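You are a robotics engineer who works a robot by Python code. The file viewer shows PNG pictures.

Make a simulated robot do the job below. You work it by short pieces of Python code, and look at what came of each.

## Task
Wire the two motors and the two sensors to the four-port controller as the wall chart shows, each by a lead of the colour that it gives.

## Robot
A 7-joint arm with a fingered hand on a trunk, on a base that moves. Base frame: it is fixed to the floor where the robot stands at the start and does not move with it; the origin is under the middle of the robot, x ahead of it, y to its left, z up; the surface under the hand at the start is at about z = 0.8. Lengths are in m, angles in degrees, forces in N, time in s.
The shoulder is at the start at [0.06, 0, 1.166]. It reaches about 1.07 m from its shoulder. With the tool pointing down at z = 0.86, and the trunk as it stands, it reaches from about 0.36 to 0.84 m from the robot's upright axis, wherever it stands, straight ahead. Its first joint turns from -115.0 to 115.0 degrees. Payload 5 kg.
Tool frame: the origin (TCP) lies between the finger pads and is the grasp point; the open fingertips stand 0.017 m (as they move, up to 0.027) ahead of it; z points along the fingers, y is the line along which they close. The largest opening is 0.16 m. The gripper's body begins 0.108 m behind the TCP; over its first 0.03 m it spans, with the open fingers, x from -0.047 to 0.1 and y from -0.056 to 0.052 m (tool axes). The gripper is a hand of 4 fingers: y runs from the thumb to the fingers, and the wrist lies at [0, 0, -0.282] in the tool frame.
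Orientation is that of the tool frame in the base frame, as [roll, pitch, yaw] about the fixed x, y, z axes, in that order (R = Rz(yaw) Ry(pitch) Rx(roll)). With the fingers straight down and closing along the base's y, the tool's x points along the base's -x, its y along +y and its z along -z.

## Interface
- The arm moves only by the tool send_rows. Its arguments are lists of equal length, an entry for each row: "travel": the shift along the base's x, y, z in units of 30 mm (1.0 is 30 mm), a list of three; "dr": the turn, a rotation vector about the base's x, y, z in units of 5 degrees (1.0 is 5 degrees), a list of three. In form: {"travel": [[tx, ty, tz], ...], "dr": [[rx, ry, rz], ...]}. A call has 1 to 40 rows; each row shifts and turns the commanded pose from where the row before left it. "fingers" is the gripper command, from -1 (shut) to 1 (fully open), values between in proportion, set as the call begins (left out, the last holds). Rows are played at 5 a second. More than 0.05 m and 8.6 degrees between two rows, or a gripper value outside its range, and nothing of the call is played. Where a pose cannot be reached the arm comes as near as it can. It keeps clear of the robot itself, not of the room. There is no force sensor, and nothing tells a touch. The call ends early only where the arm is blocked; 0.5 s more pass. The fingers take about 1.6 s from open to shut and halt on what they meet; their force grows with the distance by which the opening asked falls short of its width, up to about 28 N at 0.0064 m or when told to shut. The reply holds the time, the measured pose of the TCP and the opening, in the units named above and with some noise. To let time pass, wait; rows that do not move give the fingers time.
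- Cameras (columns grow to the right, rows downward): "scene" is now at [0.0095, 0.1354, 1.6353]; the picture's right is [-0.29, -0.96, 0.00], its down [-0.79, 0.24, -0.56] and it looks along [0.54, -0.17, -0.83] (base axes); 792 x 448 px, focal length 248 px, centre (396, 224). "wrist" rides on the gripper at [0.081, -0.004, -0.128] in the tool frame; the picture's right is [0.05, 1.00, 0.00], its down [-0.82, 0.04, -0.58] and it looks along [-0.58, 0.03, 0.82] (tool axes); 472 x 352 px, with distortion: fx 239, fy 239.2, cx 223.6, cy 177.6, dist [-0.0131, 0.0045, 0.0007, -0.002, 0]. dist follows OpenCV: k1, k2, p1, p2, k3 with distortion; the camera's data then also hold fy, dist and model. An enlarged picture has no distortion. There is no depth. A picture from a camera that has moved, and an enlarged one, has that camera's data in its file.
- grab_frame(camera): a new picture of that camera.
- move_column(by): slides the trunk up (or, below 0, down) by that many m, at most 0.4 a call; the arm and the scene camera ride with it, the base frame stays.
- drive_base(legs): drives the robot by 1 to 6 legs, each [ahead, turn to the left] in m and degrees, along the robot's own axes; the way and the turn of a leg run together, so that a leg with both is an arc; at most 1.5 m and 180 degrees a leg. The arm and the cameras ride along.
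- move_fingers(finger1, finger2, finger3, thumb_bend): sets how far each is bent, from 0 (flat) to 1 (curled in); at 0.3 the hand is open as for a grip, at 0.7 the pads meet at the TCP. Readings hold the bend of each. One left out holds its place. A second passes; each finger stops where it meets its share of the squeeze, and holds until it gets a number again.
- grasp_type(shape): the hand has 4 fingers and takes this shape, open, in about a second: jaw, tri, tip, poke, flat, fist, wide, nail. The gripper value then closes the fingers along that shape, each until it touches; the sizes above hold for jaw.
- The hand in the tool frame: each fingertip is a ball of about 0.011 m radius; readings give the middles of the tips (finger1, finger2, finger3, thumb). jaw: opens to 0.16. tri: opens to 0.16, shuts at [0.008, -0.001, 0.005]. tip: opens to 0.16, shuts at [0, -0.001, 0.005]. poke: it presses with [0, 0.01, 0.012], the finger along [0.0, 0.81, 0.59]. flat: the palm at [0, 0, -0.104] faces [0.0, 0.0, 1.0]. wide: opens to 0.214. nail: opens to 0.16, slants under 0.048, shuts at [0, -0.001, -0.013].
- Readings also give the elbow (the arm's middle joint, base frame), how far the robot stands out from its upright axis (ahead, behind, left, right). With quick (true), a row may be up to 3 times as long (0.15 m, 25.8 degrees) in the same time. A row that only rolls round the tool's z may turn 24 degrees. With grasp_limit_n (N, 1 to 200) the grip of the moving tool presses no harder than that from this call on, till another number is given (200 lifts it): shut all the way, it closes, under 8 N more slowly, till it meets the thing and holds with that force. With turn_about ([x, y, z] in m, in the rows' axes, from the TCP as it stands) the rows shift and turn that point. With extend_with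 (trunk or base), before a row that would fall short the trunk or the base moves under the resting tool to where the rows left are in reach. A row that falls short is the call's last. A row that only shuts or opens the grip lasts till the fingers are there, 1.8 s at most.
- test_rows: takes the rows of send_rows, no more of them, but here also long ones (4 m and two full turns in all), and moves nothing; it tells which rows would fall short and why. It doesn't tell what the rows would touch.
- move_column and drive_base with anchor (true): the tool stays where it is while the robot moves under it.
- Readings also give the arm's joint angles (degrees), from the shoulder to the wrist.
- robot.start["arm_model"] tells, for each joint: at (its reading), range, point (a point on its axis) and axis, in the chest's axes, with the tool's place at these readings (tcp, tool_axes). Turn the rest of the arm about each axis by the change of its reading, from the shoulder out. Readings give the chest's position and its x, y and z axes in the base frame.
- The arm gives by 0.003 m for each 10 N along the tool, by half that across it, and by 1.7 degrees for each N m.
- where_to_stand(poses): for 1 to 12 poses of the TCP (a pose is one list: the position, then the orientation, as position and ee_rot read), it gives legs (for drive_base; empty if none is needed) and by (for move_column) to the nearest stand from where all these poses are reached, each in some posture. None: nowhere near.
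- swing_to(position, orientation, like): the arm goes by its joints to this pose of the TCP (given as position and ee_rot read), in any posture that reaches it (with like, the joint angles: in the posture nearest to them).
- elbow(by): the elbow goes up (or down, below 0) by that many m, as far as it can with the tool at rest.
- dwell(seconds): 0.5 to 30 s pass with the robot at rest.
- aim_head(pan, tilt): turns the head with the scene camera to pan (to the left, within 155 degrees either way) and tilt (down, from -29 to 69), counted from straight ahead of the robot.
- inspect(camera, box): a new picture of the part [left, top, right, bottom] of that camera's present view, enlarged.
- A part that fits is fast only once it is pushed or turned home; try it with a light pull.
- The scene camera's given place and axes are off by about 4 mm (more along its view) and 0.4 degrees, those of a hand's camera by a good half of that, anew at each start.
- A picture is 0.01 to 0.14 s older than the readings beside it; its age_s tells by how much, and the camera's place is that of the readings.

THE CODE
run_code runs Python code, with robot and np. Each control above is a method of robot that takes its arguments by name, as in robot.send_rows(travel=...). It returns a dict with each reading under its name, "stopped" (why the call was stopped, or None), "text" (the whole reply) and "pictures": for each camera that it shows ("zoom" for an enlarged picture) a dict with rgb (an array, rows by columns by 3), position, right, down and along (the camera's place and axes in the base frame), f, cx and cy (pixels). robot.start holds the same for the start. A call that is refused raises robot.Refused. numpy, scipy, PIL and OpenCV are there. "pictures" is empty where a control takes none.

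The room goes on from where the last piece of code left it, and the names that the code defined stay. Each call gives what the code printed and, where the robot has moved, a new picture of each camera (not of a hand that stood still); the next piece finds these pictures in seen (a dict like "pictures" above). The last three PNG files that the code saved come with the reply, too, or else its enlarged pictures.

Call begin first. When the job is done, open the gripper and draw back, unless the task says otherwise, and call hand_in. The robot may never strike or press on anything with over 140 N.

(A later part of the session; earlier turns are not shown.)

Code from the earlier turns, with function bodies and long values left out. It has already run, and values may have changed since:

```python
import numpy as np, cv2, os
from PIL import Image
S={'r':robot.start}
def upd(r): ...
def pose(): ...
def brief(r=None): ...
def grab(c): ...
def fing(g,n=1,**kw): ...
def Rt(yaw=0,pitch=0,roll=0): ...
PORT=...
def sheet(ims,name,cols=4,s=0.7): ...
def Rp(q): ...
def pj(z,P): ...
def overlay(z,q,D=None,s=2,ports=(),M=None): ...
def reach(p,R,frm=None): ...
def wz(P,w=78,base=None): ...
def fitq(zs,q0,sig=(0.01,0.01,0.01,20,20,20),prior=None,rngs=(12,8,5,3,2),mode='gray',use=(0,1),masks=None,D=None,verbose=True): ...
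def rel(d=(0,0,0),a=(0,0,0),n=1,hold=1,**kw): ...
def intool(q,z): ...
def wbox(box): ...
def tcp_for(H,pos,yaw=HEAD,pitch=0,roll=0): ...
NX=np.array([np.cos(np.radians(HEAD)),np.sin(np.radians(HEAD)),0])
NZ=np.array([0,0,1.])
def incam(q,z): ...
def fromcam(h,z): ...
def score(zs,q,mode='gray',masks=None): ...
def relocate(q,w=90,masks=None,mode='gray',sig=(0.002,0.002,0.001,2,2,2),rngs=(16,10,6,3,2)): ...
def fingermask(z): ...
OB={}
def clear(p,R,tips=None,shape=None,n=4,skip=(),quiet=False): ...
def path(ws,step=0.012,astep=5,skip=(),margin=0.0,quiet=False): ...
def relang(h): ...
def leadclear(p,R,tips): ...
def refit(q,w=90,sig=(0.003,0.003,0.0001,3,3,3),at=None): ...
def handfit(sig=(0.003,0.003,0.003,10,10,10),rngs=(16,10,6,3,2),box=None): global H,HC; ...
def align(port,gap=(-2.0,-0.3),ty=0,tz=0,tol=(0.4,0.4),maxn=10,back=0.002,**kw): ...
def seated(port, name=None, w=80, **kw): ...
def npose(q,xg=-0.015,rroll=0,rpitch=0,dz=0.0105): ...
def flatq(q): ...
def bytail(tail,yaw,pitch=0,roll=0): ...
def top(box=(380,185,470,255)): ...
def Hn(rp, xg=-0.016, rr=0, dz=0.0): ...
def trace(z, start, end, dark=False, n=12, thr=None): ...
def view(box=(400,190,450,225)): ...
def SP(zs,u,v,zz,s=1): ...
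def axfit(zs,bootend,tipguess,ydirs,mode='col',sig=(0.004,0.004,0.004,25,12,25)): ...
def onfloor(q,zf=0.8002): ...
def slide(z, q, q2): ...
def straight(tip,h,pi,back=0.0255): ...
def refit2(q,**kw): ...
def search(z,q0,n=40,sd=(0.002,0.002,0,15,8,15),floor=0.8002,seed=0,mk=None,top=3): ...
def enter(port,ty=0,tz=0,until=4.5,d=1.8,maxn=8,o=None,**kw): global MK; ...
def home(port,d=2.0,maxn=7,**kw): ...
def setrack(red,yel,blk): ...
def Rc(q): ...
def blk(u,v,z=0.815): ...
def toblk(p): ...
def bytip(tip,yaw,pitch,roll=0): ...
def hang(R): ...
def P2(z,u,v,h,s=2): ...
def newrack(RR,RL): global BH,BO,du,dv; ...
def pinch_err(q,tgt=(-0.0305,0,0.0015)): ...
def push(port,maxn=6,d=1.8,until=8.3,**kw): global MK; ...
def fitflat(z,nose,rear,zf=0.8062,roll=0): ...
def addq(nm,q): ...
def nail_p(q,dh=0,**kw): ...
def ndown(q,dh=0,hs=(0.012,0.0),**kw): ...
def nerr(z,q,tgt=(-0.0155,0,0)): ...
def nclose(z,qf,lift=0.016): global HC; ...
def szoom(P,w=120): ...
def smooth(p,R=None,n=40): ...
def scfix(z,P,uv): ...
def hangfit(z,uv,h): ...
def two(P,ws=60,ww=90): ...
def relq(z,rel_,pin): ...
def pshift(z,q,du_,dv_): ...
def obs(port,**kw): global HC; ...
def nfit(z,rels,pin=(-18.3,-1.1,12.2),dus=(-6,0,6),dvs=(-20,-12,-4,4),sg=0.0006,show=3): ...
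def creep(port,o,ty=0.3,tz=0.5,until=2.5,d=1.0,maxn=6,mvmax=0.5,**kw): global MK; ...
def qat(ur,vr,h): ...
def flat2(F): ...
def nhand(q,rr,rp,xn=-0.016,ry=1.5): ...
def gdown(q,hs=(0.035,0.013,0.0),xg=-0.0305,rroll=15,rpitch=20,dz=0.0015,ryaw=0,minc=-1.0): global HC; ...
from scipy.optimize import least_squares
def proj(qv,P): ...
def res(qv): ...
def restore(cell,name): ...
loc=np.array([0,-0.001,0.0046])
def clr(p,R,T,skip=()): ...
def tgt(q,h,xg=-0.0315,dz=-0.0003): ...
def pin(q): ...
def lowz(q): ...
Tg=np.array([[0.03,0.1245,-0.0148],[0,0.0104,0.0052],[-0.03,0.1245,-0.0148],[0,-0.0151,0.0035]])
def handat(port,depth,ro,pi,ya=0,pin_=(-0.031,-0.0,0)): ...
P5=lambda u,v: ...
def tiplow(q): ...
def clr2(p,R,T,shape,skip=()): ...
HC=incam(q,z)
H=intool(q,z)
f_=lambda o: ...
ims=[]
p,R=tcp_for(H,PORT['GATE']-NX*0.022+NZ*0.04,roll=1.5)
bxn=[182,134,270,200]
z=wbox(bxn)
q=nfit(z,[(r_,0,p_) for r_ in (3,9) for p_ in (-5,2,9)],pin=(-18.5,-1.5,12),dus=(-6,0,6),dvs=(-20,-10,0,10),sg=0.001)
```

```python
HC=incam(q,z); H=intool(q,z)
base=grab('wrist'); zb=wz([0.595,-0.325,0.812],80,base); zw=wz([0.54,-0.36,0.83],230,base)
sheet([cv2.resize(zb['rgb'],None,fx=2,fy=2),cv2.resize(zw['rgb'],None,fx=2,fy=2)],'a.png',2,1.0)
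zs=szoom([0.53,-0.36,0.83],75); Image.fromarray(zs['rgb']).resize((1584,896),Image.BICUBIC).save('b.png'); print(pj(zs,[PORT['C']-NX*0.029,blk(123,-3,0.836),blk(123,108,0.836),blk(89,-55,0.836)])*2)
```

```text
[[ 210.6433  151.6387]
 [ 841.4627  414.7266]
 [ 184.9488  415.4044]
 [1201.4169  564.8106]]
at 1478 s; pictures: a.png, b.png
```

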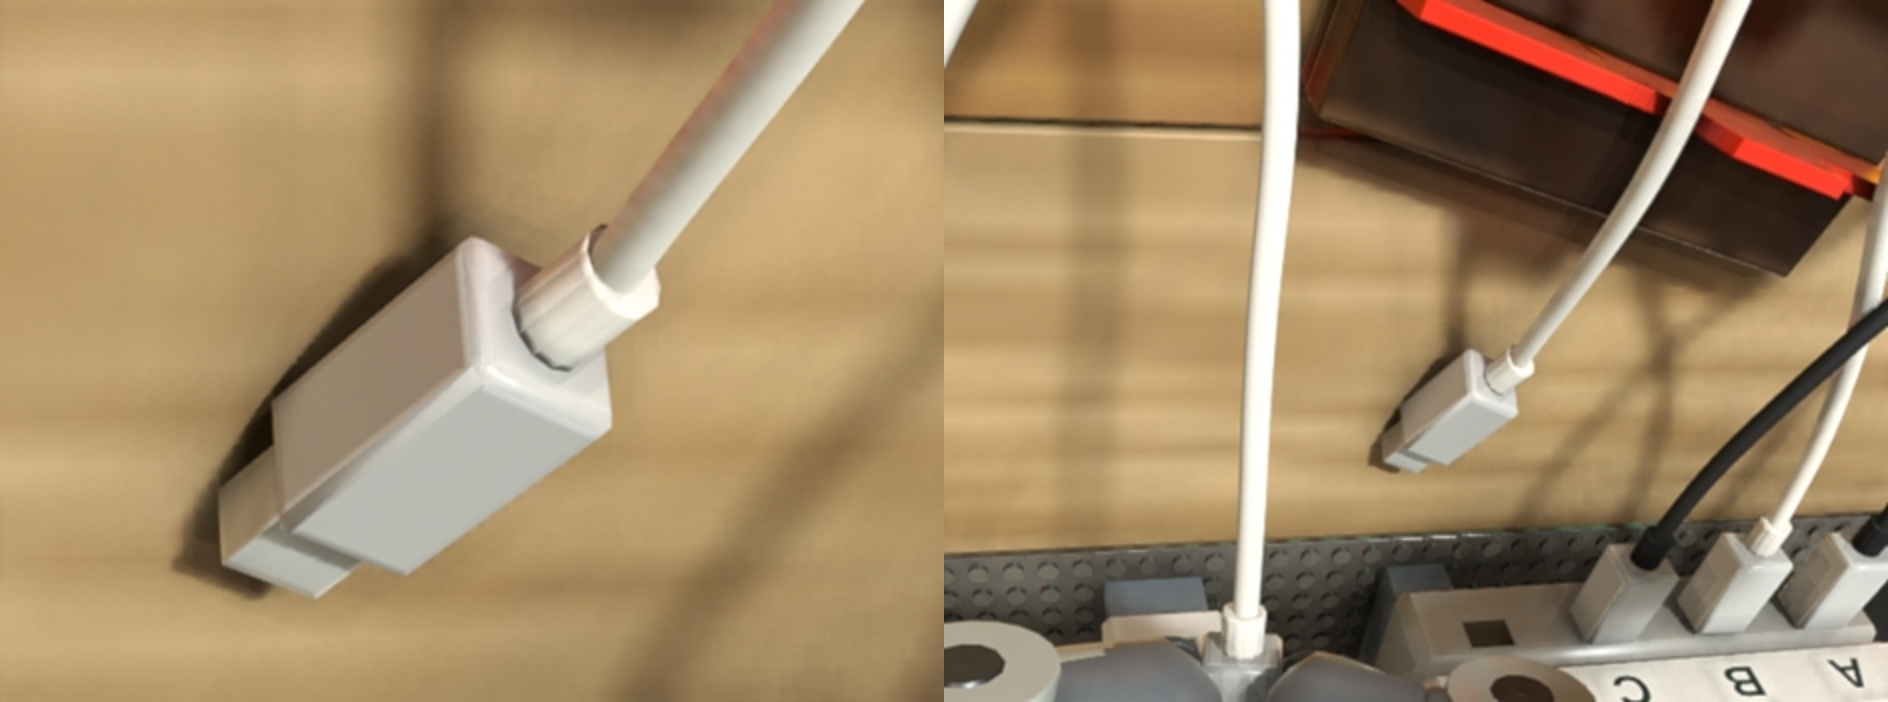

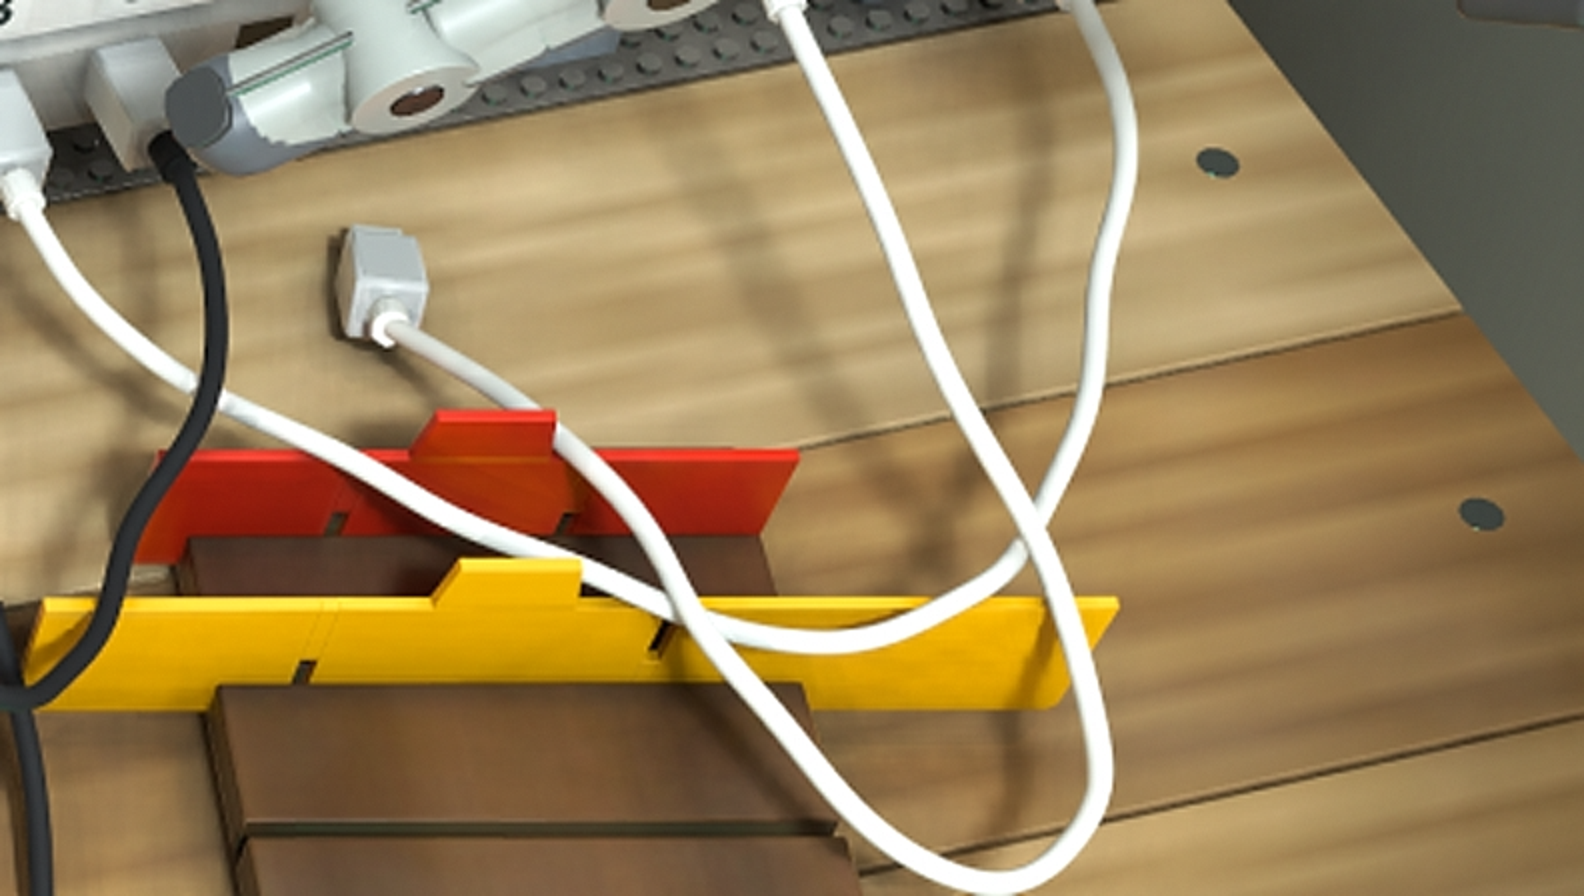

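```python
def leanfit(z,pts2,q0):
    # pts2 (2x px): rear A(-y,-z), B(-y,+z), C(+y,+z); front A',B',C'
    hy,hz=0.0061,0.0056
    M=np.array([[-0.022,-hy,-hz],[-0.022,-hy,hz],[-0.022,hy,hz],[0,-hy,-hz],[0,-hy,hz],[0,hy,hz]]); U=np.array(pts2)/2
    s=least_squares(lambda qv:np.r_[(pj(z,M@Rp(qv).T+qv[:3])-U).ravel(),(lowz(qv)-0.8002)*3000],q0,x_scale=[1e-3]*3+[1]*3)
    qq=fitq(z,s.x,(0.002,0.002,0.0003,4,4,4),rngs=(5,3,2,2),mode='col',masks=[fingermask(z)]); print('tail',np.round(qq[:3]-Rp(qq)[:,0]*0.029,4),'low',round(lowz(qq),4)); return qq
qb=leanfit(zb,[(468,238),(480,372),(610,428),(272,403),(283,523),(405,574)],np.r_[0.6,-0.325,0.807,-15,20,0])
Image.fromarray(overlay(zb,qb,s=2)).save('a.png')
cb=qb[:3]-Rp(qb)[:,0]*0.029; print(toblk(cb))
T=np.array([[0.03,0.125,-0.0154],[0,0.0172,0.0062],[-0.03,0.125,-0.0154],[0,-0.0187,0.004]])
for hd in (-15,-8,0):
  for pi in (0,8,16):
    for ro in (8,14):
        R=Rt(hd,pi,ro); p=cb-R@loc; print(hd,pi,ro,relang((None,R.T@Rp(qb))),clr2(p,R,T,'tip')[:4])
```

```text
q [ 0.6095 -0.3288  0.8053] [-19.1  19.8  -0.8] n 166 med 0.23 sd [0.16 0.11 0.21] [0.2 0.2 0.5]
tail [ 0.5837 -0.3199  0.8152] low 0.799
[167.1  54.4]
-15 0 8 [ 7.   6.5 19.2] [(-19.9, 'ctrl', 'f3_0'), (-3.8, 'table', 'thumbnail'), (-3.7, 'bootC', 'f2_0'), (5.6, 'plugA', 'f3_0')]
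-15 0 14 [12.7  8.5 18.4] [(-15.9, 'ctrl', 'f3_0'), (-5.8, 'table', 'thumbnail'), (-3.0, 'bootC', 'f2_0'), (10.3, 'block', 'thumbdrum1')]
-15 8 8 [ 6.5  7.5 27.1] [(-15.4, 'ctrl', 'f3_0'), (-3.6, 'table', 'thumbnail'), (-1.1, 'bootC', 'f2_0'), (7.0, 'plugA', 'f3_0')]
-15 8 14 [12.  10.2 26.3] [(-12.3, 'ctrl', 'f3_0'), (-5.7, 'table', 'thumbnail'), (0.1, 'bootC', 'f2_0'), (10.1, 'block', 'thumbdrum1')]
-15 16 8 [ 6.   8.5 35.1] [(-10.8, 'ctrl', 'f3_0'), (-3.2, 'table', 'thumbnail'), (1.5, 'bootC', 'f2_0'), (9.7, 'block', 'thumbdrum1')]
-15 16 14 [11.  11.9 34.3] [(-6.1, 'ctrl', 'f3_0'), (-5.1, 'table', 'thumbnail'), (3.0, 'bootC', 'f2_drum1'), (9.9, 'block', 'thumbdrum1')]
-8 0 8 [ 4.7 13.1 18.6] [(-7.7, 'ctrl', 'f3_0'), (-3.8, 'table', 'thumbnail'), (0.6, 'bootC', 'f2_0'), (7.8, 'plugA', 'f3_0')]
-8 0 14 [10.6 14.9 17.2] [(-7.8, 'ctrl', 'f3_0'), (-5.8, 'table', 'thumbnail'), (1.1, 'bootC', 'f2_0'), (14.3, 'plugA', 'f3_0')]
-8 8 8 [ 4.3 14.1 26.6] [(-3.6, 'table', 'thumbnail'), (-1.8, 'ctrl', 'f3_0'), (3.4, 'bootC', 'f2_0'), (11.3, 'plugA', 'f3_0')]
-8 8 14 [ 9.9 16.7 25.1] [(-5.7, 'table', 'thumbnail'), (-0.6, 'ctrl', 'f3_0'), (4.3, 'bootC', 'f2_0'), (14.5, 'block', 'thumbdrum1')]
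-8 16 8 [ 3.7 15.1 34.7] [(-3.2, 'table', 'thumbnail'), (4.1, 'ctrl', 'f3_0'), (6.1, 'bootC', 'f2_0'), (13.4, 'block', 'f2_drum1')]
-8 16 14 [ 8.9 18.4 33.2] [(-5.1, 'table', 'thumbnail'), (5.8, 'bootC', 'f2_drum1'), (7.2, 'ctrl', 'f3_0'), (13.7, 'block', 'thumbdrum1')]
0 0 8 [ 2.1 20.6 18.2] [(-3.8, 'table', 'thumbnail'), (5.8, 'bootC', 'f2_0'), (8.5, 'ctrl', 'f3_0'), (12.3, 'block', 'f2_0')]
0 0 14 [ 8.3 22.4 16. ] [(-5.8, 'table', 'thumbnail'), (5.9, 'bootC', 'f2_0'), (8.4, 'ctrl', 'f3_0'), (12.7, 'block', 'f2_0')]
0 8 8 [ 1.7 21.6 26.3] [(-3.6, 'table', 'thumbnail'), (8.5, 'bootC', 'f2_0'), (11.3, 'block', 'f2_drum1'), (15.0, 'ctrl', 'f3_0')]
0 8 14 [ 7.5 24.2 24. ] [(-5.7, 'table', 'thumbnail'), (8.9, 'bootC', 'f2_0'), (12.2, 'block', 'f2_0'), (16.0, 'ctrl', 'f3_0')]
0 16 8 [ 1.  22.6 34.5] [(-3.2, 'table', 'thumbnail'), (9.4, 'block', 'f2_drum1'), (10.8, 'bootC', 'f2_0'), (14.6, 'red', 'f2_1')]
0 16 14 [ 6.5 25.9 32.2] [(-5.1, 'table', 'thumbnail'), (10.5, 'bootC', 'f2_drum1'), (11.3, 'block', 'f2_0'), (14.5, 'red', 'f2_drum1')]
at 1478 s; pictures: a.png
```

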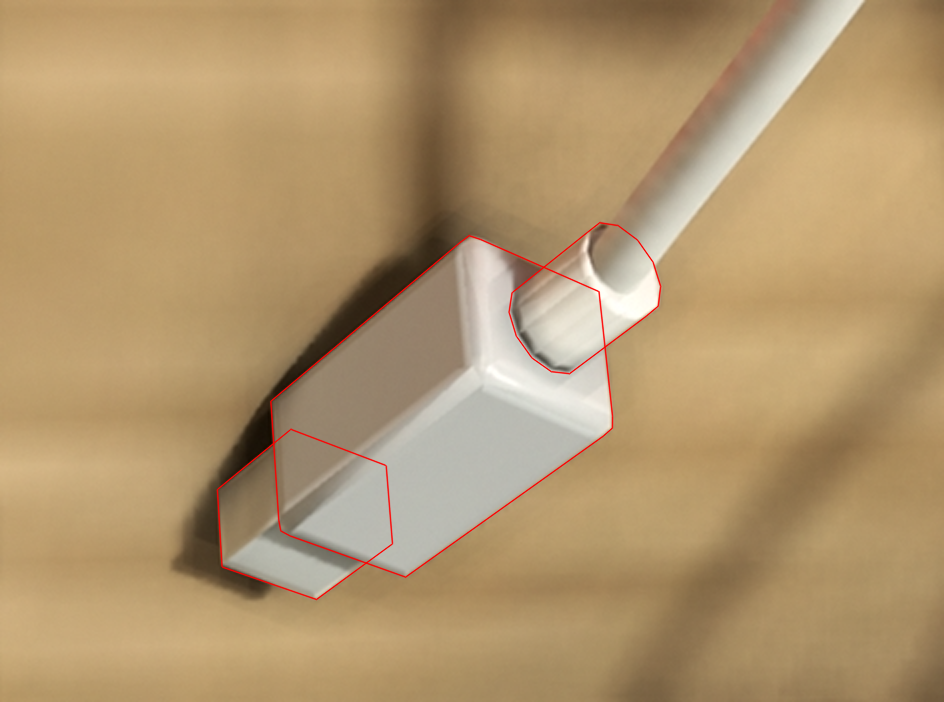

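```python
OB['W2b']=(qb[:3]+Rp(qb)@np.array([-0.010,0,0.001]),Rp(qb),np.array([0.019,0.0065,0.006]))
qt=np.r_[0.593,-0.3595,0.8205,-4,16,10]
p,R=tcp_for(H,qt[:3],yaw=qt[3],pitch=qt[4],roll=qt[5]); print(p,hang(R),qt[:3]-Rp(qt)[:,0]*0.029); clear(p,R,n=6)
p1,R1=tcp_for(H,qt[:3]+[0.004,0.002,0.05],yaw=qt[3],pitch=0,roll=qt[5]); clear(p1,R1); print(reach(p,R))
path([(p1,R1)],step=0.006,astep=3); rel(); ims=[szoom([0.53,-0.35,0.83],85)['rgb']]
p2,R2=tcp_for(H,qt[:3]+[0.001,0.002,0.018],yaw=qt[3],pitch=8,roll=qt[5]); path([(p2,R2)],step=0.005,astep=3); rel(); ims.append(szoom([0.53,-0.35,0.83],85)['rgb'])
sheet(ims,'a.png',2,1.2)
```

```text
[ 0.5784 -0.3569  0.8278] [ -4.4 -14.3   9.7] [ 0.5652 -0.3576  0.8285]
[(-2.6, 'ctrl', 'f3_0'), (2.0, 'plugA', 'f3_0'), (3.6, 'plugB', 'f3_0'), (11.2, 'bootA', 'f3_0'), (12.8, 'bootB', 'f3_0'), (14.8, 'W2b', 'f2_0')]
[(32.2, 'ctrl', 'f3_0'), (48.9, 'redtab', 'f2_0'), (54.4, 'W2b', 'f2nail'), (55.0, 'red', 'thumb0')]
every row is in reach
fingertips at the last pose, as now bent (base frame): [[0.569, -0.234, 0.87], [0.584, -0.348, 0.841], [0.627, -0.24, 0.854], [0.581, -0.376, 0.838]]
t 1479.4 pos [0.5819, -0.3551, 0.8749] rot [170.6, 1.8, 175.9] w 0.1308 stop None J [69.3, 57.2, 68.5, 79.6, -70.2, 90.7, -115.8] elbow [0.1812, -0.3622, 1.2119]
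t 1481.7 pos [0.5782, -0.3544, 0.8434] rot [170.2, -6.2, 175.5] w 0.1308 stop None J [62.2, 60.0, 61.9, 72.5, -71.9, 98.8, -120.1] elbow [0.2185, -0.3541, 1.1883]
at 1482 s; pictures: scene, wrist, a.png
```

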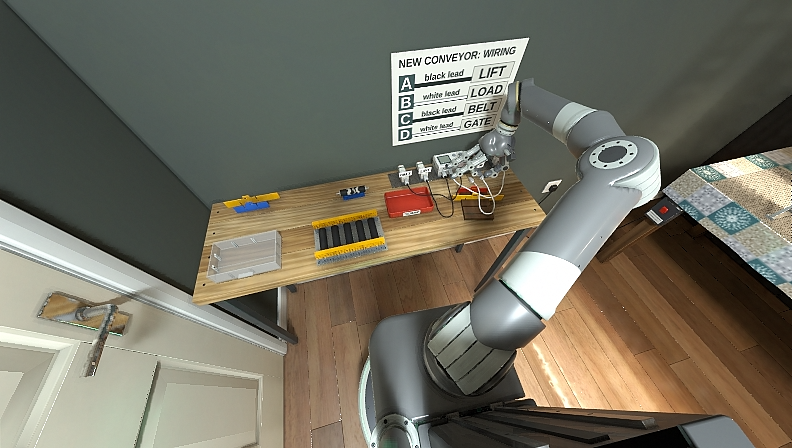

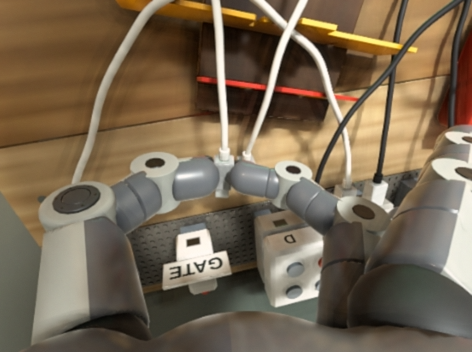

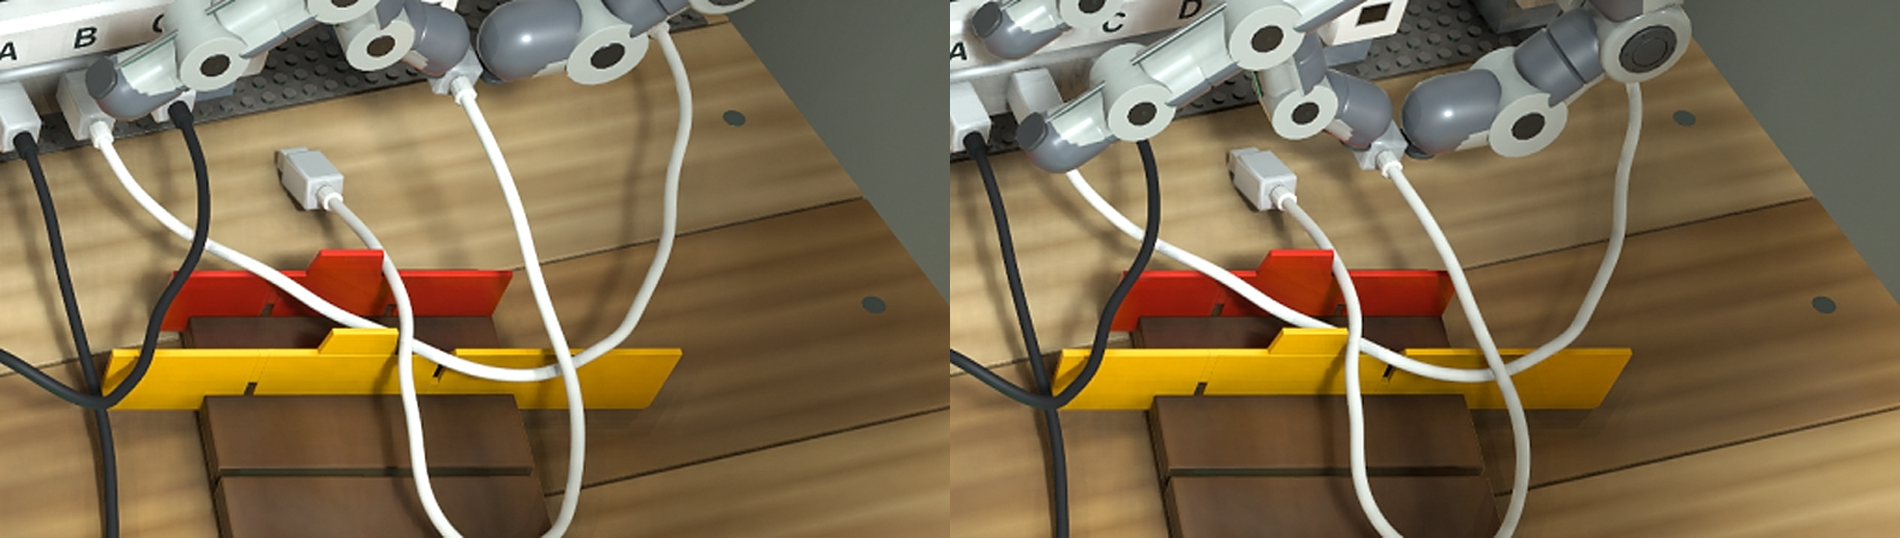

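```python
p2,R2=tcp_for(H,[0.5915,-0.3565,0.8255],yaw=-3,pitch=9,roll=11); c_=clear(p2,R2,n=5)
if c_>1:
    path([(p2,R2)],step=0.004,astep=3); rel(); ims=[szoom([0.56,-0.35,0.83],60)['rgb']]
    fing(-0.72,2,grasp_limit_n=5); rel([0,0,0.012],n=3); rel([0,0,0.02],n=2); ims.append(szoom([0.56,-0.35,0.83],60)['rgb'])
    sheet(ims,'a.png',2,1.2); z=wz([0.585,-0.345,0.815],110); Image.fromarray(z['rgb']).resize((944,704),Image.BICUBIC).save('b.png')
```

```text
[(5.9, 'ctrl', 'f3_0'), (10.6, 'plugA', 'f3_0'), (13.7, 'plugB', 'f3_0'), (16.0, 'bootA', 'f3_0'), (17.8, 'W2b', 'f2_0')]
t 1483.4 pos [0.5751, -0.352, 0.8302] rot [169.5, -7.5, 176.1] w 0.1308 stop None J [61.9, 61.8, 61.9, 72.1, -73.2, 99.8, -120.7] elbow [0.2225, -0.3564, 1.1814]
g -0.72 w 0.0226 bend [0.01, 0.7, 0.03, 0.55] tips [[0.0298, 0.1253, -0.0152], [-0.0004, 0.0225, -0.0124], [-0.0297, 0.1215, -0.0122], [-0.0002, -0.024, -0.0139]]
at 1487 s; pictures: scene, wrist, a.png, b.png
```

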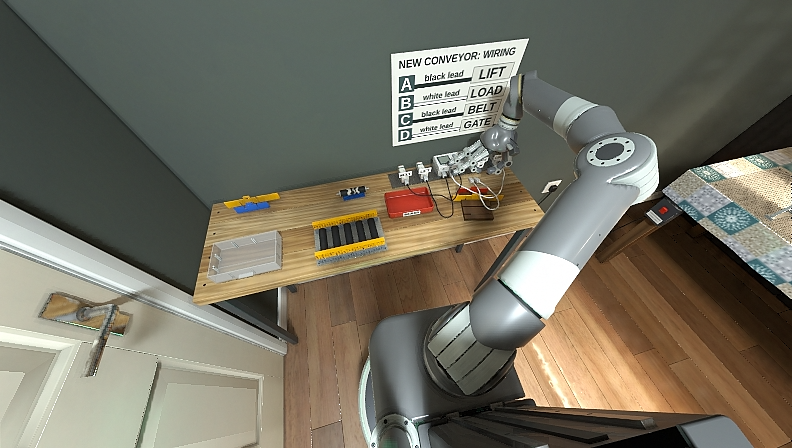

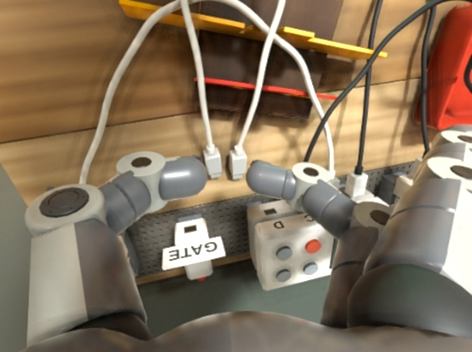

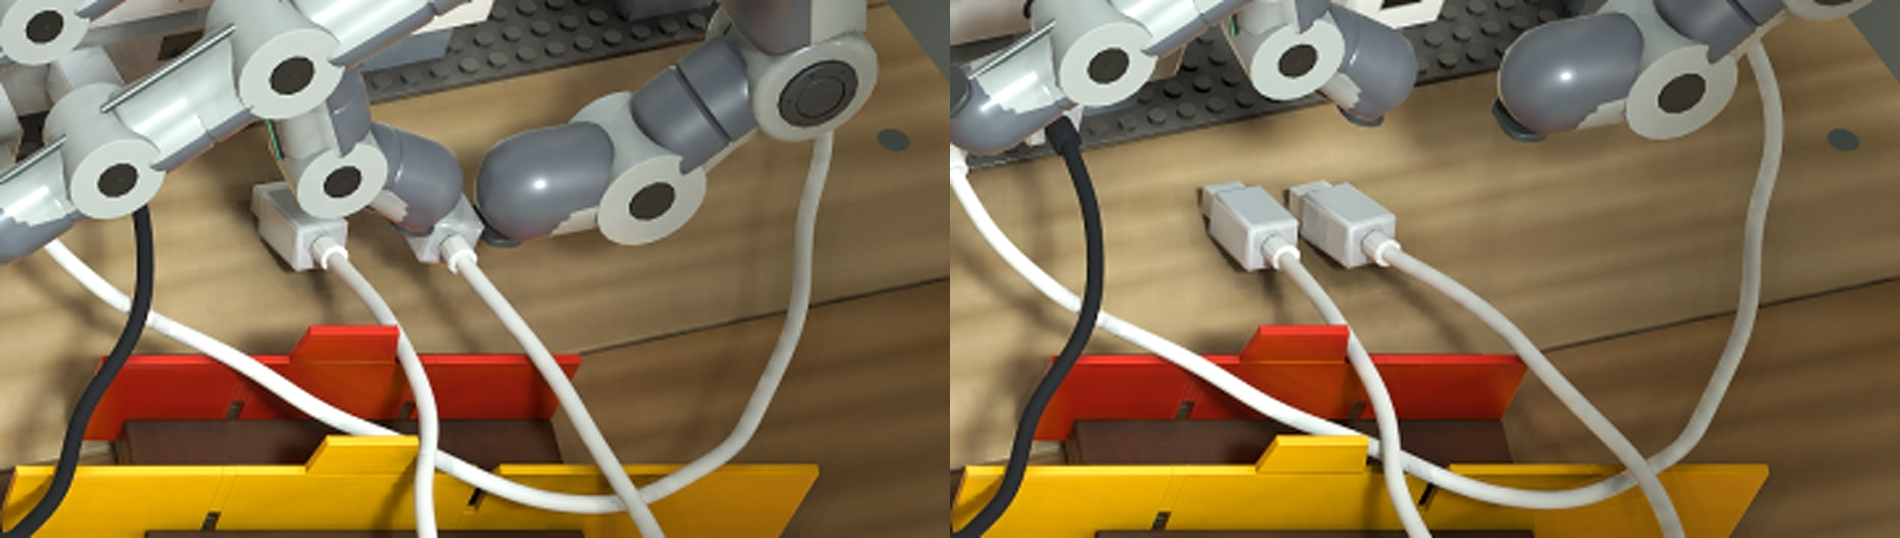

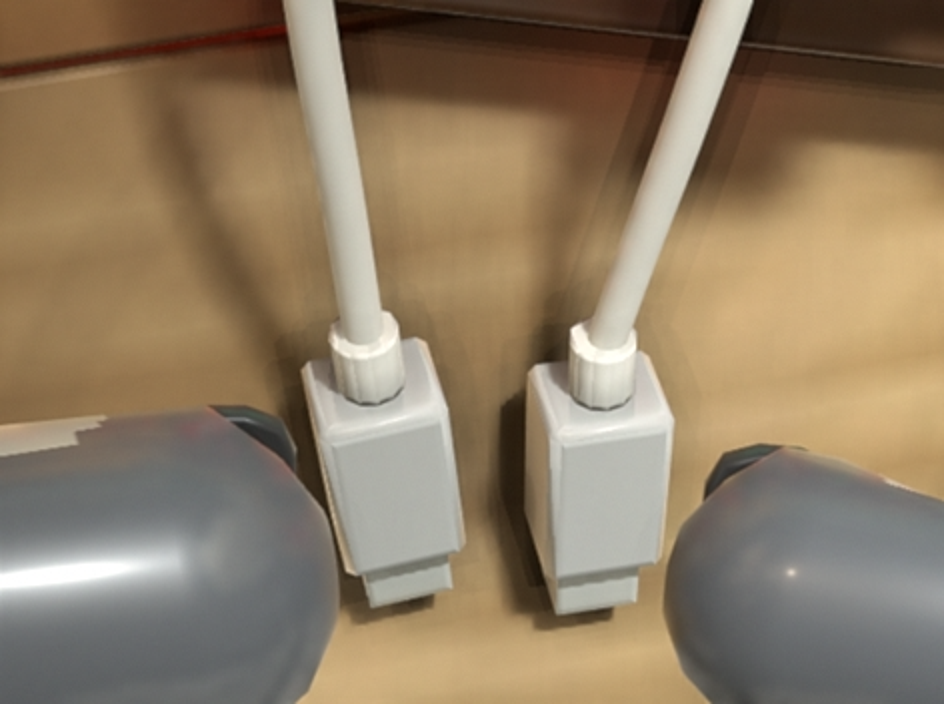

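```python
def ptfit(z,M,pts2,q0):
    U=np.array(pts2)/2; M=np.array(M)/1000
    s=least_squares(lambda qv:np.r_[(pj(z,M@Rp(qv).T+qv[:3])-U).ravel(),(lowz(qv)-0.8002)*3000],q0,x_scale=[1e-3]*3+[1]*3)
    qq=fitq(z,s.x,(0.002,0.002,0.0003,4,4,4),rngs=(5,3,2,2),mode='col',masks=[fingermask(z)]); print('tail',np.round(qq[:3]-Rp(qq)[:,0]*0.029,4),'low',round(lowz(qq),4)); return qq
M=[[-22,-6,-5.6],[-22,6,-5.6],[-21.5,-5.6,6],[-21.5,5.6,6],[9,-4.6,3.2],[9,4.6,3.2]]
qa=ptfit(z,M,[(304,364),(424,339),(330,442),(447,418),(370,607),(452,588)],np.r_[0.6,-0.345,0.807,15,20,0])
qb=ptfit(z,M,[(530,367),(646,353),(560,440),(672,427),(556,614),(637,602)],np.r_[0.6,-0.325,0.807,5,20,0])
im=overlay(z,qa,s=2); im2=overlay(z,qb,s=2); im[:,480:]=im2[:,480:]
zw=wz([0.52,-0.36,0.83],130)
sheet([im,cv2.resize(zw['rgb'],None,fx=2,fy=2)],'a.png',2,1.0)
```

```text
q [ 0.6062 -0.3536  0.8068] [ 7.  21.7 -0. ] n 101 med 0.01 sd [0.16 0.05 0.29] [0.2 0.4 0.4]
tail [ 0.5795 -0.3569  0.8175] low 0.8003
q [ 0.6105 -0.3322  0.8065] [ 1.7 19.7 -0.2] n 81 med 0.03 sd [0.16 0.08 0.29] [0.2 0.5 0.6]
tail [ 0.5832 -0.333   0.8163] low 0.8003
at 1487 s; pictures: a.png
```

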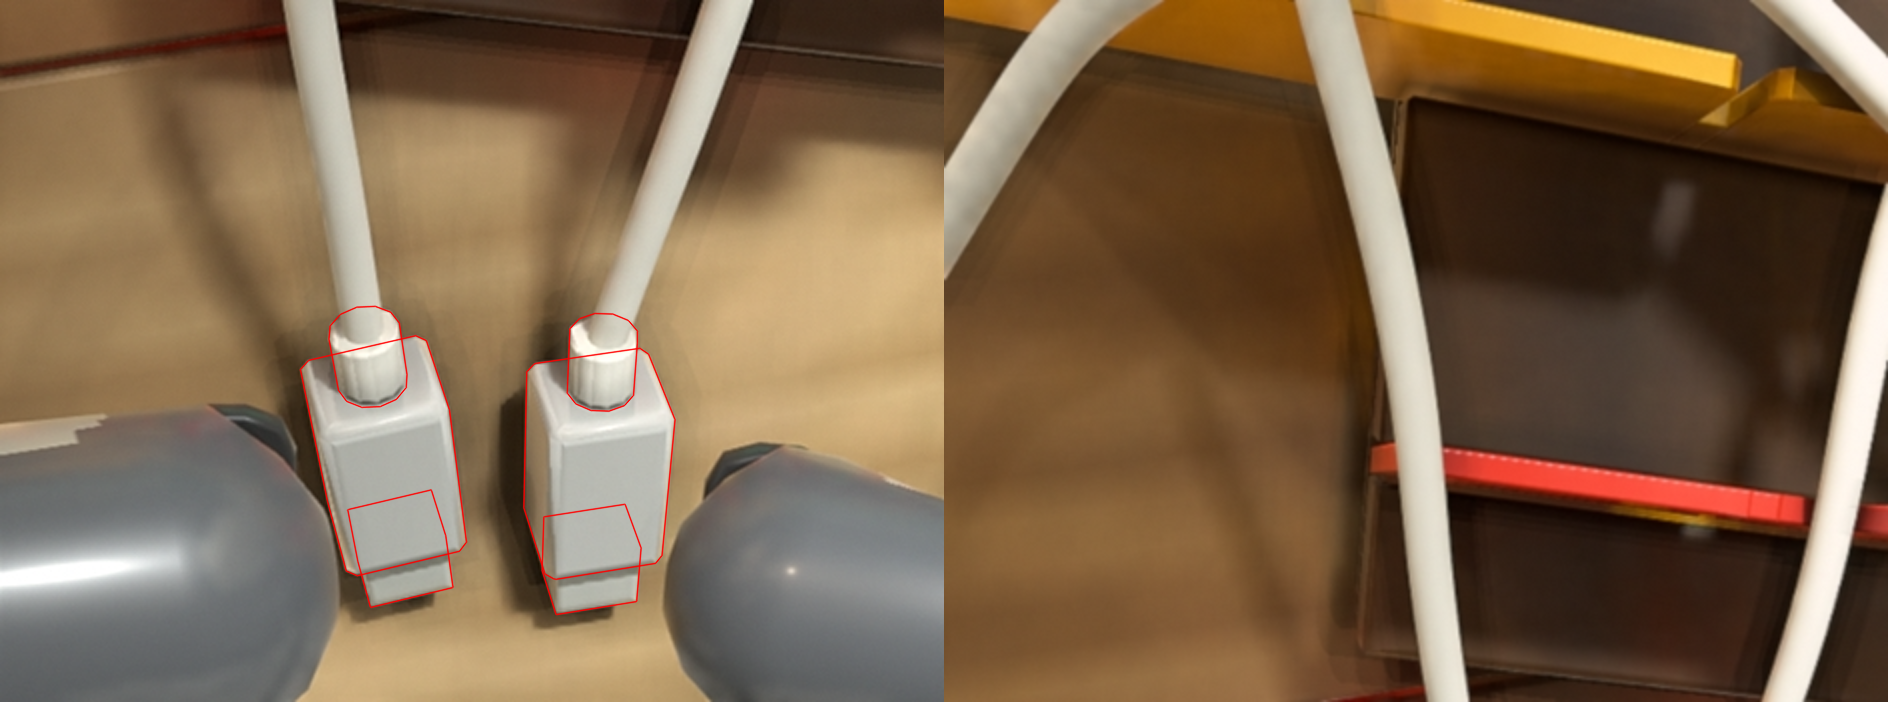

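```python
OB['W2b']=(qb[:3]+Rp(qb)@np.array([-0.007,0,0]),Rp(qb),np.array([0.016,0.0065,0.006]))
rel([0,0,0.02],n=2); upd(robot.grasp_type(shape='tip')) if clear(pose()[0]+[0,0,0.0],pose()[1],tips=[[0.03,0.125,-0.015],[0,0.091,0.006],[-0.03,0.125,-0.015],[0,-0.093,0.004]],shape='tip')>8 else print('no room')
fing(-0.87,2,grasp_limit_n=5)
RG=Rt(6,3,10); loc=np.array([0,-0.001,0.0046]); up=np.array([-0.1,0,1.0])
def tgt(q,h,xg=-0.038,dz=0.0): return q[:3]+Rp(q)@np.array([xg,0,dz])-RG@loc+up*h
for h in (0.02,0.01,0): clear(tgt(qa,h),RG,n=5)
path([(tgt(qa,0.022),RG)],step=0.008,astep=3); rel()
z,qa=relocate(qa,masks=fingermask,sig=(0.003,0.003,0.0003,3,2,2),mode='col'); Image.fromarray(overlay(z,qa,s=2)).save('a.png')
```

```text
[(37.0, 'ctrl', 'f3_0'), (39.0, 'bootLOAD', 'thumb0'), (43.9, 'bootB', 'f2nail'), (44.4, 'table', 'thumbnail')]
g -0.87 w 0.0114 bend [0.03, 0.68, 0.0, 0.67] tips [[0.0294, 0.124, -0.0141], [0.0006, 0.0152, 0.0063], [-0.0295, 0.1249, -0.015], [-0.0001, -0.0179, 0.0043]]
[(12.1, 'redtab', 'f2_drum1'), (18.3, 'red', 'f2_drum1'), (19.6, 'block', 'f2nail'), (21.1, 'table', 'thumbnail'), (21.9, 'W2b', 'f2_0')]
[(10.5, 'redtab', 'f2_drum1'), (11.1, 'table', 'thumbnail'), (12.8, 'block', 'f2_0'), (13.5, 'red', 'f2_drum1'), (15.3, 'W2b', 'f2_0')]
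[(1.1, 'table', 'thumbnail'), (7.1, 'block', 'f2_0'), (10.6, 'redtab', 'f2_drum1'), (10.8, 'W2b', 'f2_0'), (11.5, 'red', 'f2_drum1')]
t 1493.9 pos [0.5654, -0.3581, 0.8465] rot [169.9, 3.3, -173.7] w 0.0113 stop None J [72.0, 59.6, 69.1, 82.9, -71.2, 88.3, -125.1] elbow [0.1664, -0.3802, 1.1961]
q [ 0.6061 -0.3554  0.8068] [ 7.3 21.5  0.5] n 70 med 0.03 sd [0.24 0.1  0.29] [0.2 0.3 0.5]
at 1494 s; pictures: scene, wrist, a.png
```

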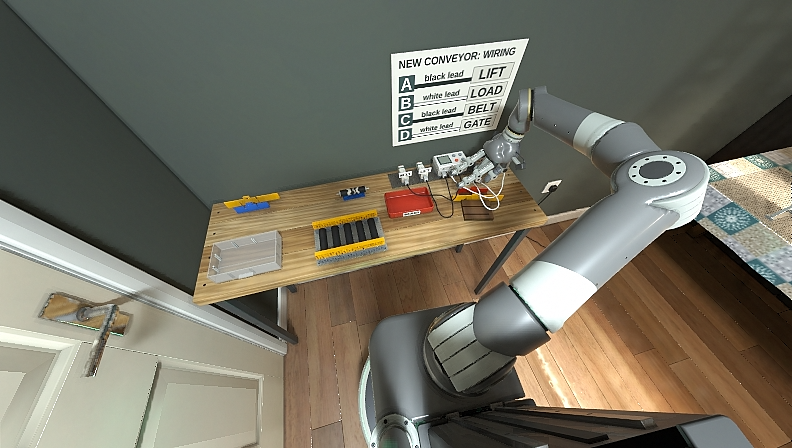

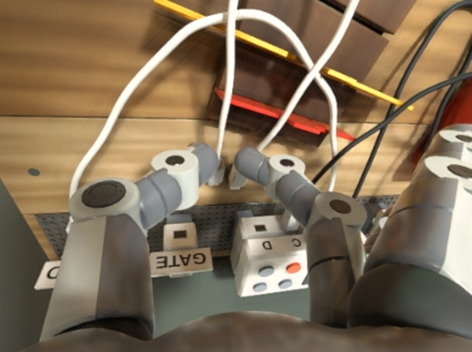

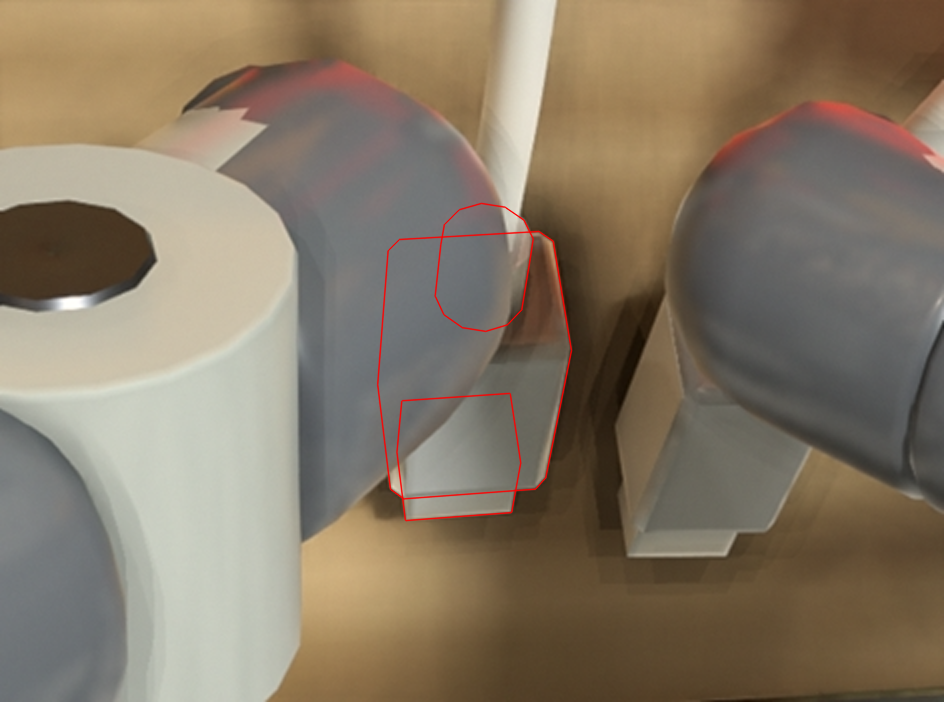

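```python
T=np.array(S['r']['fingertips']); c0=qa[:3]+Rp(qa)@np.array([-0.037,0,0]); c1=c0+np.array([-0.016,0.001,0.0055]); print(c0,c1,toblk(c0),toblk(c1))
for hd in (0,-8,-14):
  for pi in (0,-8):
    for ro in (7,11):
        R=Rt(hd,pi,ro); print(hd,pi,ro,clr2(c0-R@loc,R,T,'tip')[:3],'|',clr2(c1-R@loc,R,Tg,'tip')[:3])
```

```text
[ 0.572  -0.3598  0.8203] [ 0.556  -0.3588  0.8258] [163.  13.] [147.1  11. ]
0 0 7 [(1.6, 'table', 'thumbnail'), (4.4, 'plugA', 'f3_0'), (5.4, 'bootA', 'f3_0')] | [(1.8, 'block', 'f2nail'), (2.6, 'redtab', 'f2_drum1'), (3.8, 'red', 'f2_drum1')]
0 0 11 [(0.2, 'table', 'thumbnail'), (8.7, 'W2b', 'f2_0'), (9.6, 'block', 'f2_0')] | [(2.2, 'block', 'f2nail'), (3.2, 'redtab', 'f2_drum1'), (4.6, 'red', 'f2_drum1')]
0 -8 7 [(-1.5, 'plugA', 'f3_0'), (1.7, 'bootA', 'f3_0'), (1.7, 'table', 'thumbnail')] | [(0.7, 'block', 'f2nail'), (4.9, 'redtab', 'f2_drum1'), (5.7, 'red', 'f2_drum1')]
0 -8 11 [(0.4, 'table', 'thumbnail'), (5.3, 'plugA', 'f3_0'), (6.5, 'plugB', 'f3_0')] | [(1.3, 'block', 'f2nail'), (5.4, 'redtab', 'f2_drum1'), (6.5, 'red', 'f2_drum1')]
-8 0 7 [(0.4, 'plugB', 'f3_0'), (1.6, 'table', 'thumbnail'), (2.8, 'plugA', 'f3_0')] | [(2.2, 'block', 'thumb0'), (8.0, 'redtab', 'f2_drum1'), (8.2, 'table', 'thumbnail')]
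-8 0 11 [(0.2, 'table', 'thumbnail'), (5.9, 'ctrl', 'f3_0'), (6.6, 'W2b', 'f2_0')] | [(1.4, 'block', 'thumb0'), (7.0, 'table', 'thumbnail'), (8.2, 'redtab', 'f2_drum1')]
-8 -8 7 [(-4.0, 'plugB', 'f3_0'), (0.5, 'plugA', 'f3_0'), (0.8, 'ctrl', 'f3_drum1')] | [(2.2, 'block', 'f2nail'), (5.3, 'plugA', 'f3_0'), (5.3, 'plugB', 'f3_0')]
-8 -8 11 [(0.4, 'table', 'thumbnail'), (0.6, 'ctrl', 'f3_0'), (3.0, 'plugB', 'f3_0')] | [(1.3, 'block', 'thumb0'), (7.2, 'table', 'thumbnail'), (10.3, 'red', 'thumb0')]
-14 0 7 [(-6.0, 'ctrl', 'f3_0'), (-0.8, 'plugB', 'f3_0'), (1.6, 'table', 'thumbnail')] | [(1.6, 'block', 'thumb0'), (6.5, 'plugB', 'f3_0'), (8.2, 'table', 'thumbnail')]
-14 0 11 [(-5.2, 'ctrl', 'f3_0'), (0.2, 'table', 'thumbnail'), (4.9, 'W2b', 'f2_0')] | [(0.7, 'block', 'thumb0'), (7.0, 'table', 'thumbnail'), (8.5, 'red', 'thumbdrum1')]
-14 -8 7 [(-10.1, 'ctrl', 'f3_0'), (-5.4, 'plugB', 'f3_0'), (1.7, 'table', 'thumbnail')] | [(1.5, 'block', 'thumb0'), (1.9, 'plugB', 'f3_0'), (5.6, 'ctrl', 'f3_0')]
-14 -8 11 [(-10.4, 'ctrl', 'f3_0'), (0.4, 'table', 'thumbnail'), (2.9, 'plugB', 'f3_0')] | [(0.6, 'block', 'thumb0'), (5.3, 'ctrl', 'f3_0'), (7.2, 'table', 'thumbnail')]
at 1494 s; pictures: none, as the robot has not moved
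```

```python
RG=Rt(-3,0,10); ims=[]
path([(tgt(qa,0.012,xg=-0.037),RG)],step=0.005,astep=3); rel()
for h in (0.004,0.0):
    z,qa=relocate(qa,masks=fingermask,sig=(0.003,0.003,0.0003,3,2,2),mode='col')
    pg=tgt(qa,h,xg=-0.037); clear(pg,RG); rel(pg-pose()[0],n=3)
z,qa=relocate(qa,masks=fingermask,sig=(0.003,0.003,0.0003,3,2,2),mode='col'); pin(qa); brief(); Image.fromarray(overlay(z,qa,s=2)).save('a.png')
```

```text
t 1495.7 pos [0.5716, -0.3595, 0.8389] rot [170.0, 0.0, 176.9] w 0.0113 stop None J [68.9, 59.8, 66.2, 80.1, -70.8, 89.4, -116.6] elbow [0.1837, -0.3731, 1.197]
q [ 0.606  -0.3553  0.8067] [ 7.3 21.5  0.6] n 95 med 0.01 sd [0.21 0.06 0.27] [0.1 0.3 0.4]
[(4.5, 'table', 'thumbnail'), (9.6, 'W2b', 'f2_0'), (11.4, 'plugA', 'f3_0'), (11.6, 'block', 'f2_0')]
q [ 0.6061 -0.3543  0.8066] [ 7.5 22.6  1.1] n 99 med 0.03 sd [0.22 0.05 0.27] [0.2 0.3 0.3]
[(1.0, 'table', 'thumbnail'), (7.5, 'W2b', 'f2_0'), (7.7, 'plugA', 'f3_0'), (8.7, 'plugB', 'f3_0')]
q [ 0.6063 -0.3545  0.8066] [ 6.4 21.   0.3] n 114 med 0.02 sd [0.22 0.05 0.26] [0.1 0.3 0.3]
pinch in plug [-37.7   1.7  -0.1] rel [12.4 -5.2 22.3]
t 1498.2 pos [0.5714, -0.3564, 0.8255] rot [170.1, -0.1, 176.9] w 0.0113 stop None J [69.1, 61.0, 66.7, 81.1, -72.0, 88.4, -115.2] elbow [0.187, -0.3728, 1.185]
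at 1498 s; pictures: scene, wrist, a.png
```

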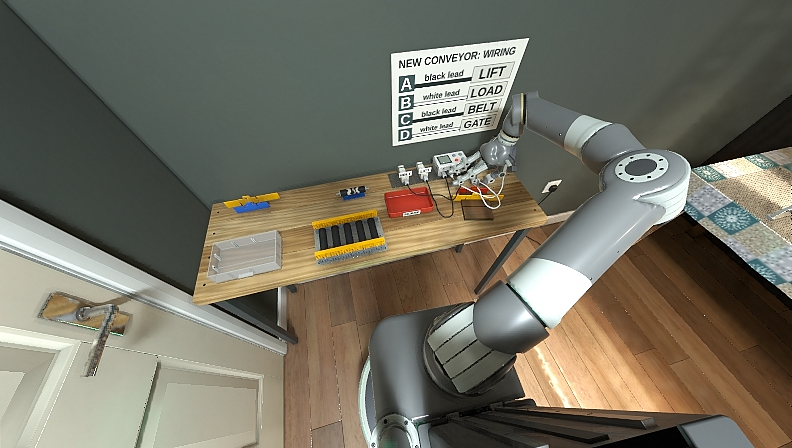

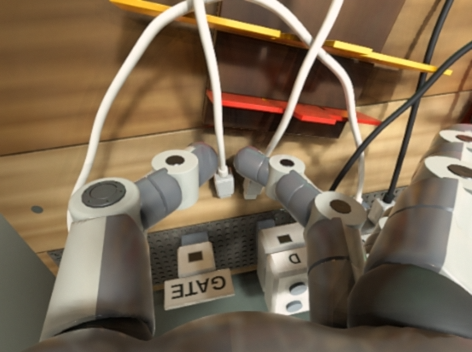

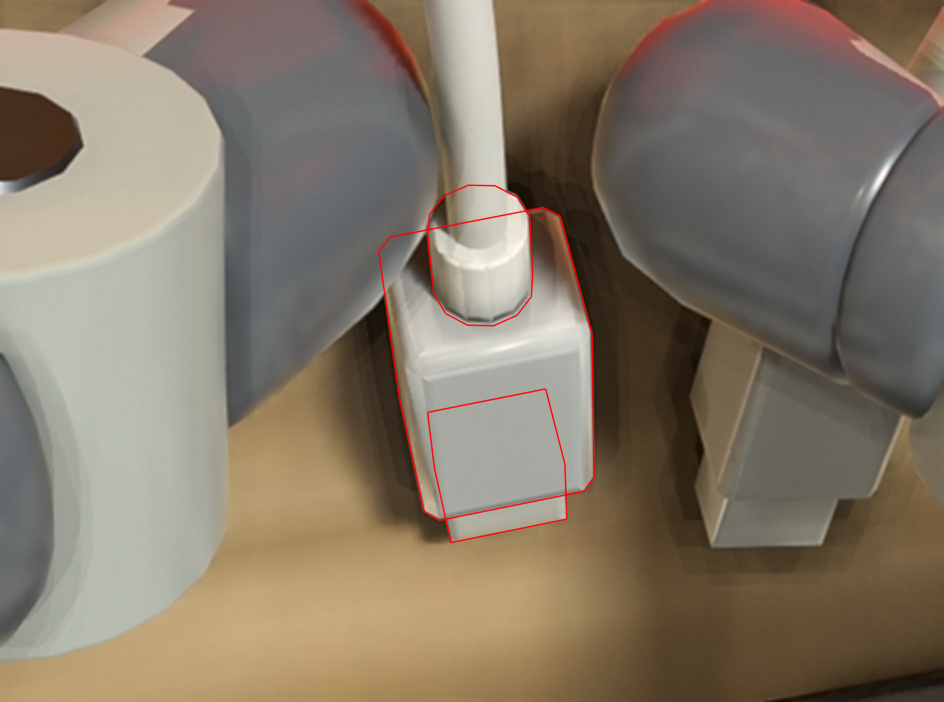

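```python
e=pin(qa); d=Rp(qa)@(np.array([-0.0305,0.0,0.0005])-e); print(d); clear(pose()[0]+d,pose()[1])
rel(d,n=3)
z,qa=relocate(qa,masks=fingermask,sig=(0.003,0.003,0.0003,3,2,2),mode='col'); pin(qa); brief(); print(S['r']['fingertips']); Image.fromarray(overlay(z,qa,s=2)).save('a.png')
```

```text
pinch in plug [-37.7   1.7  -0.1] rel [12.4 -5.2 22.3]
[ 0.007  -0.0009 -0.002 ]
[(-1.0, 'table', 'thumbnail'), (0.8, 'W2b', 'f2_0'), (4.5, 'plugA', 'f3_0'), (6.3, 'plugB', 'f3_0')]
q [ 0.606  -0.3545  0.8067] [ 6.7 21.1  0.1] n 93 med 0.15 sd [0.24 0.06 0.27] [0.2 0.4 0.3]
pinch in plug [-32.2  -1.3   0.3] rel [12.7 -5.5 22.5]
t 1499.2 pos [0.5767, -0.3589, 0.824] rot [170.1, -0.1, 176.9] w 0.0113 stop None J [68.2, 61.5, 66.1, 79.8, -72.1, 88.6, -115.7] elbow [0.1923, -0.3766, 1.1835]
[[0.0299, 0.125, -0.0156], [0.0006, 0.0152, 0.0063], [-0.0304, 0.1233, -0.0132], [-0.0001, -0.0179, 0.0043]]
at 1499 s; pictures: scene, wrist, a.png
```

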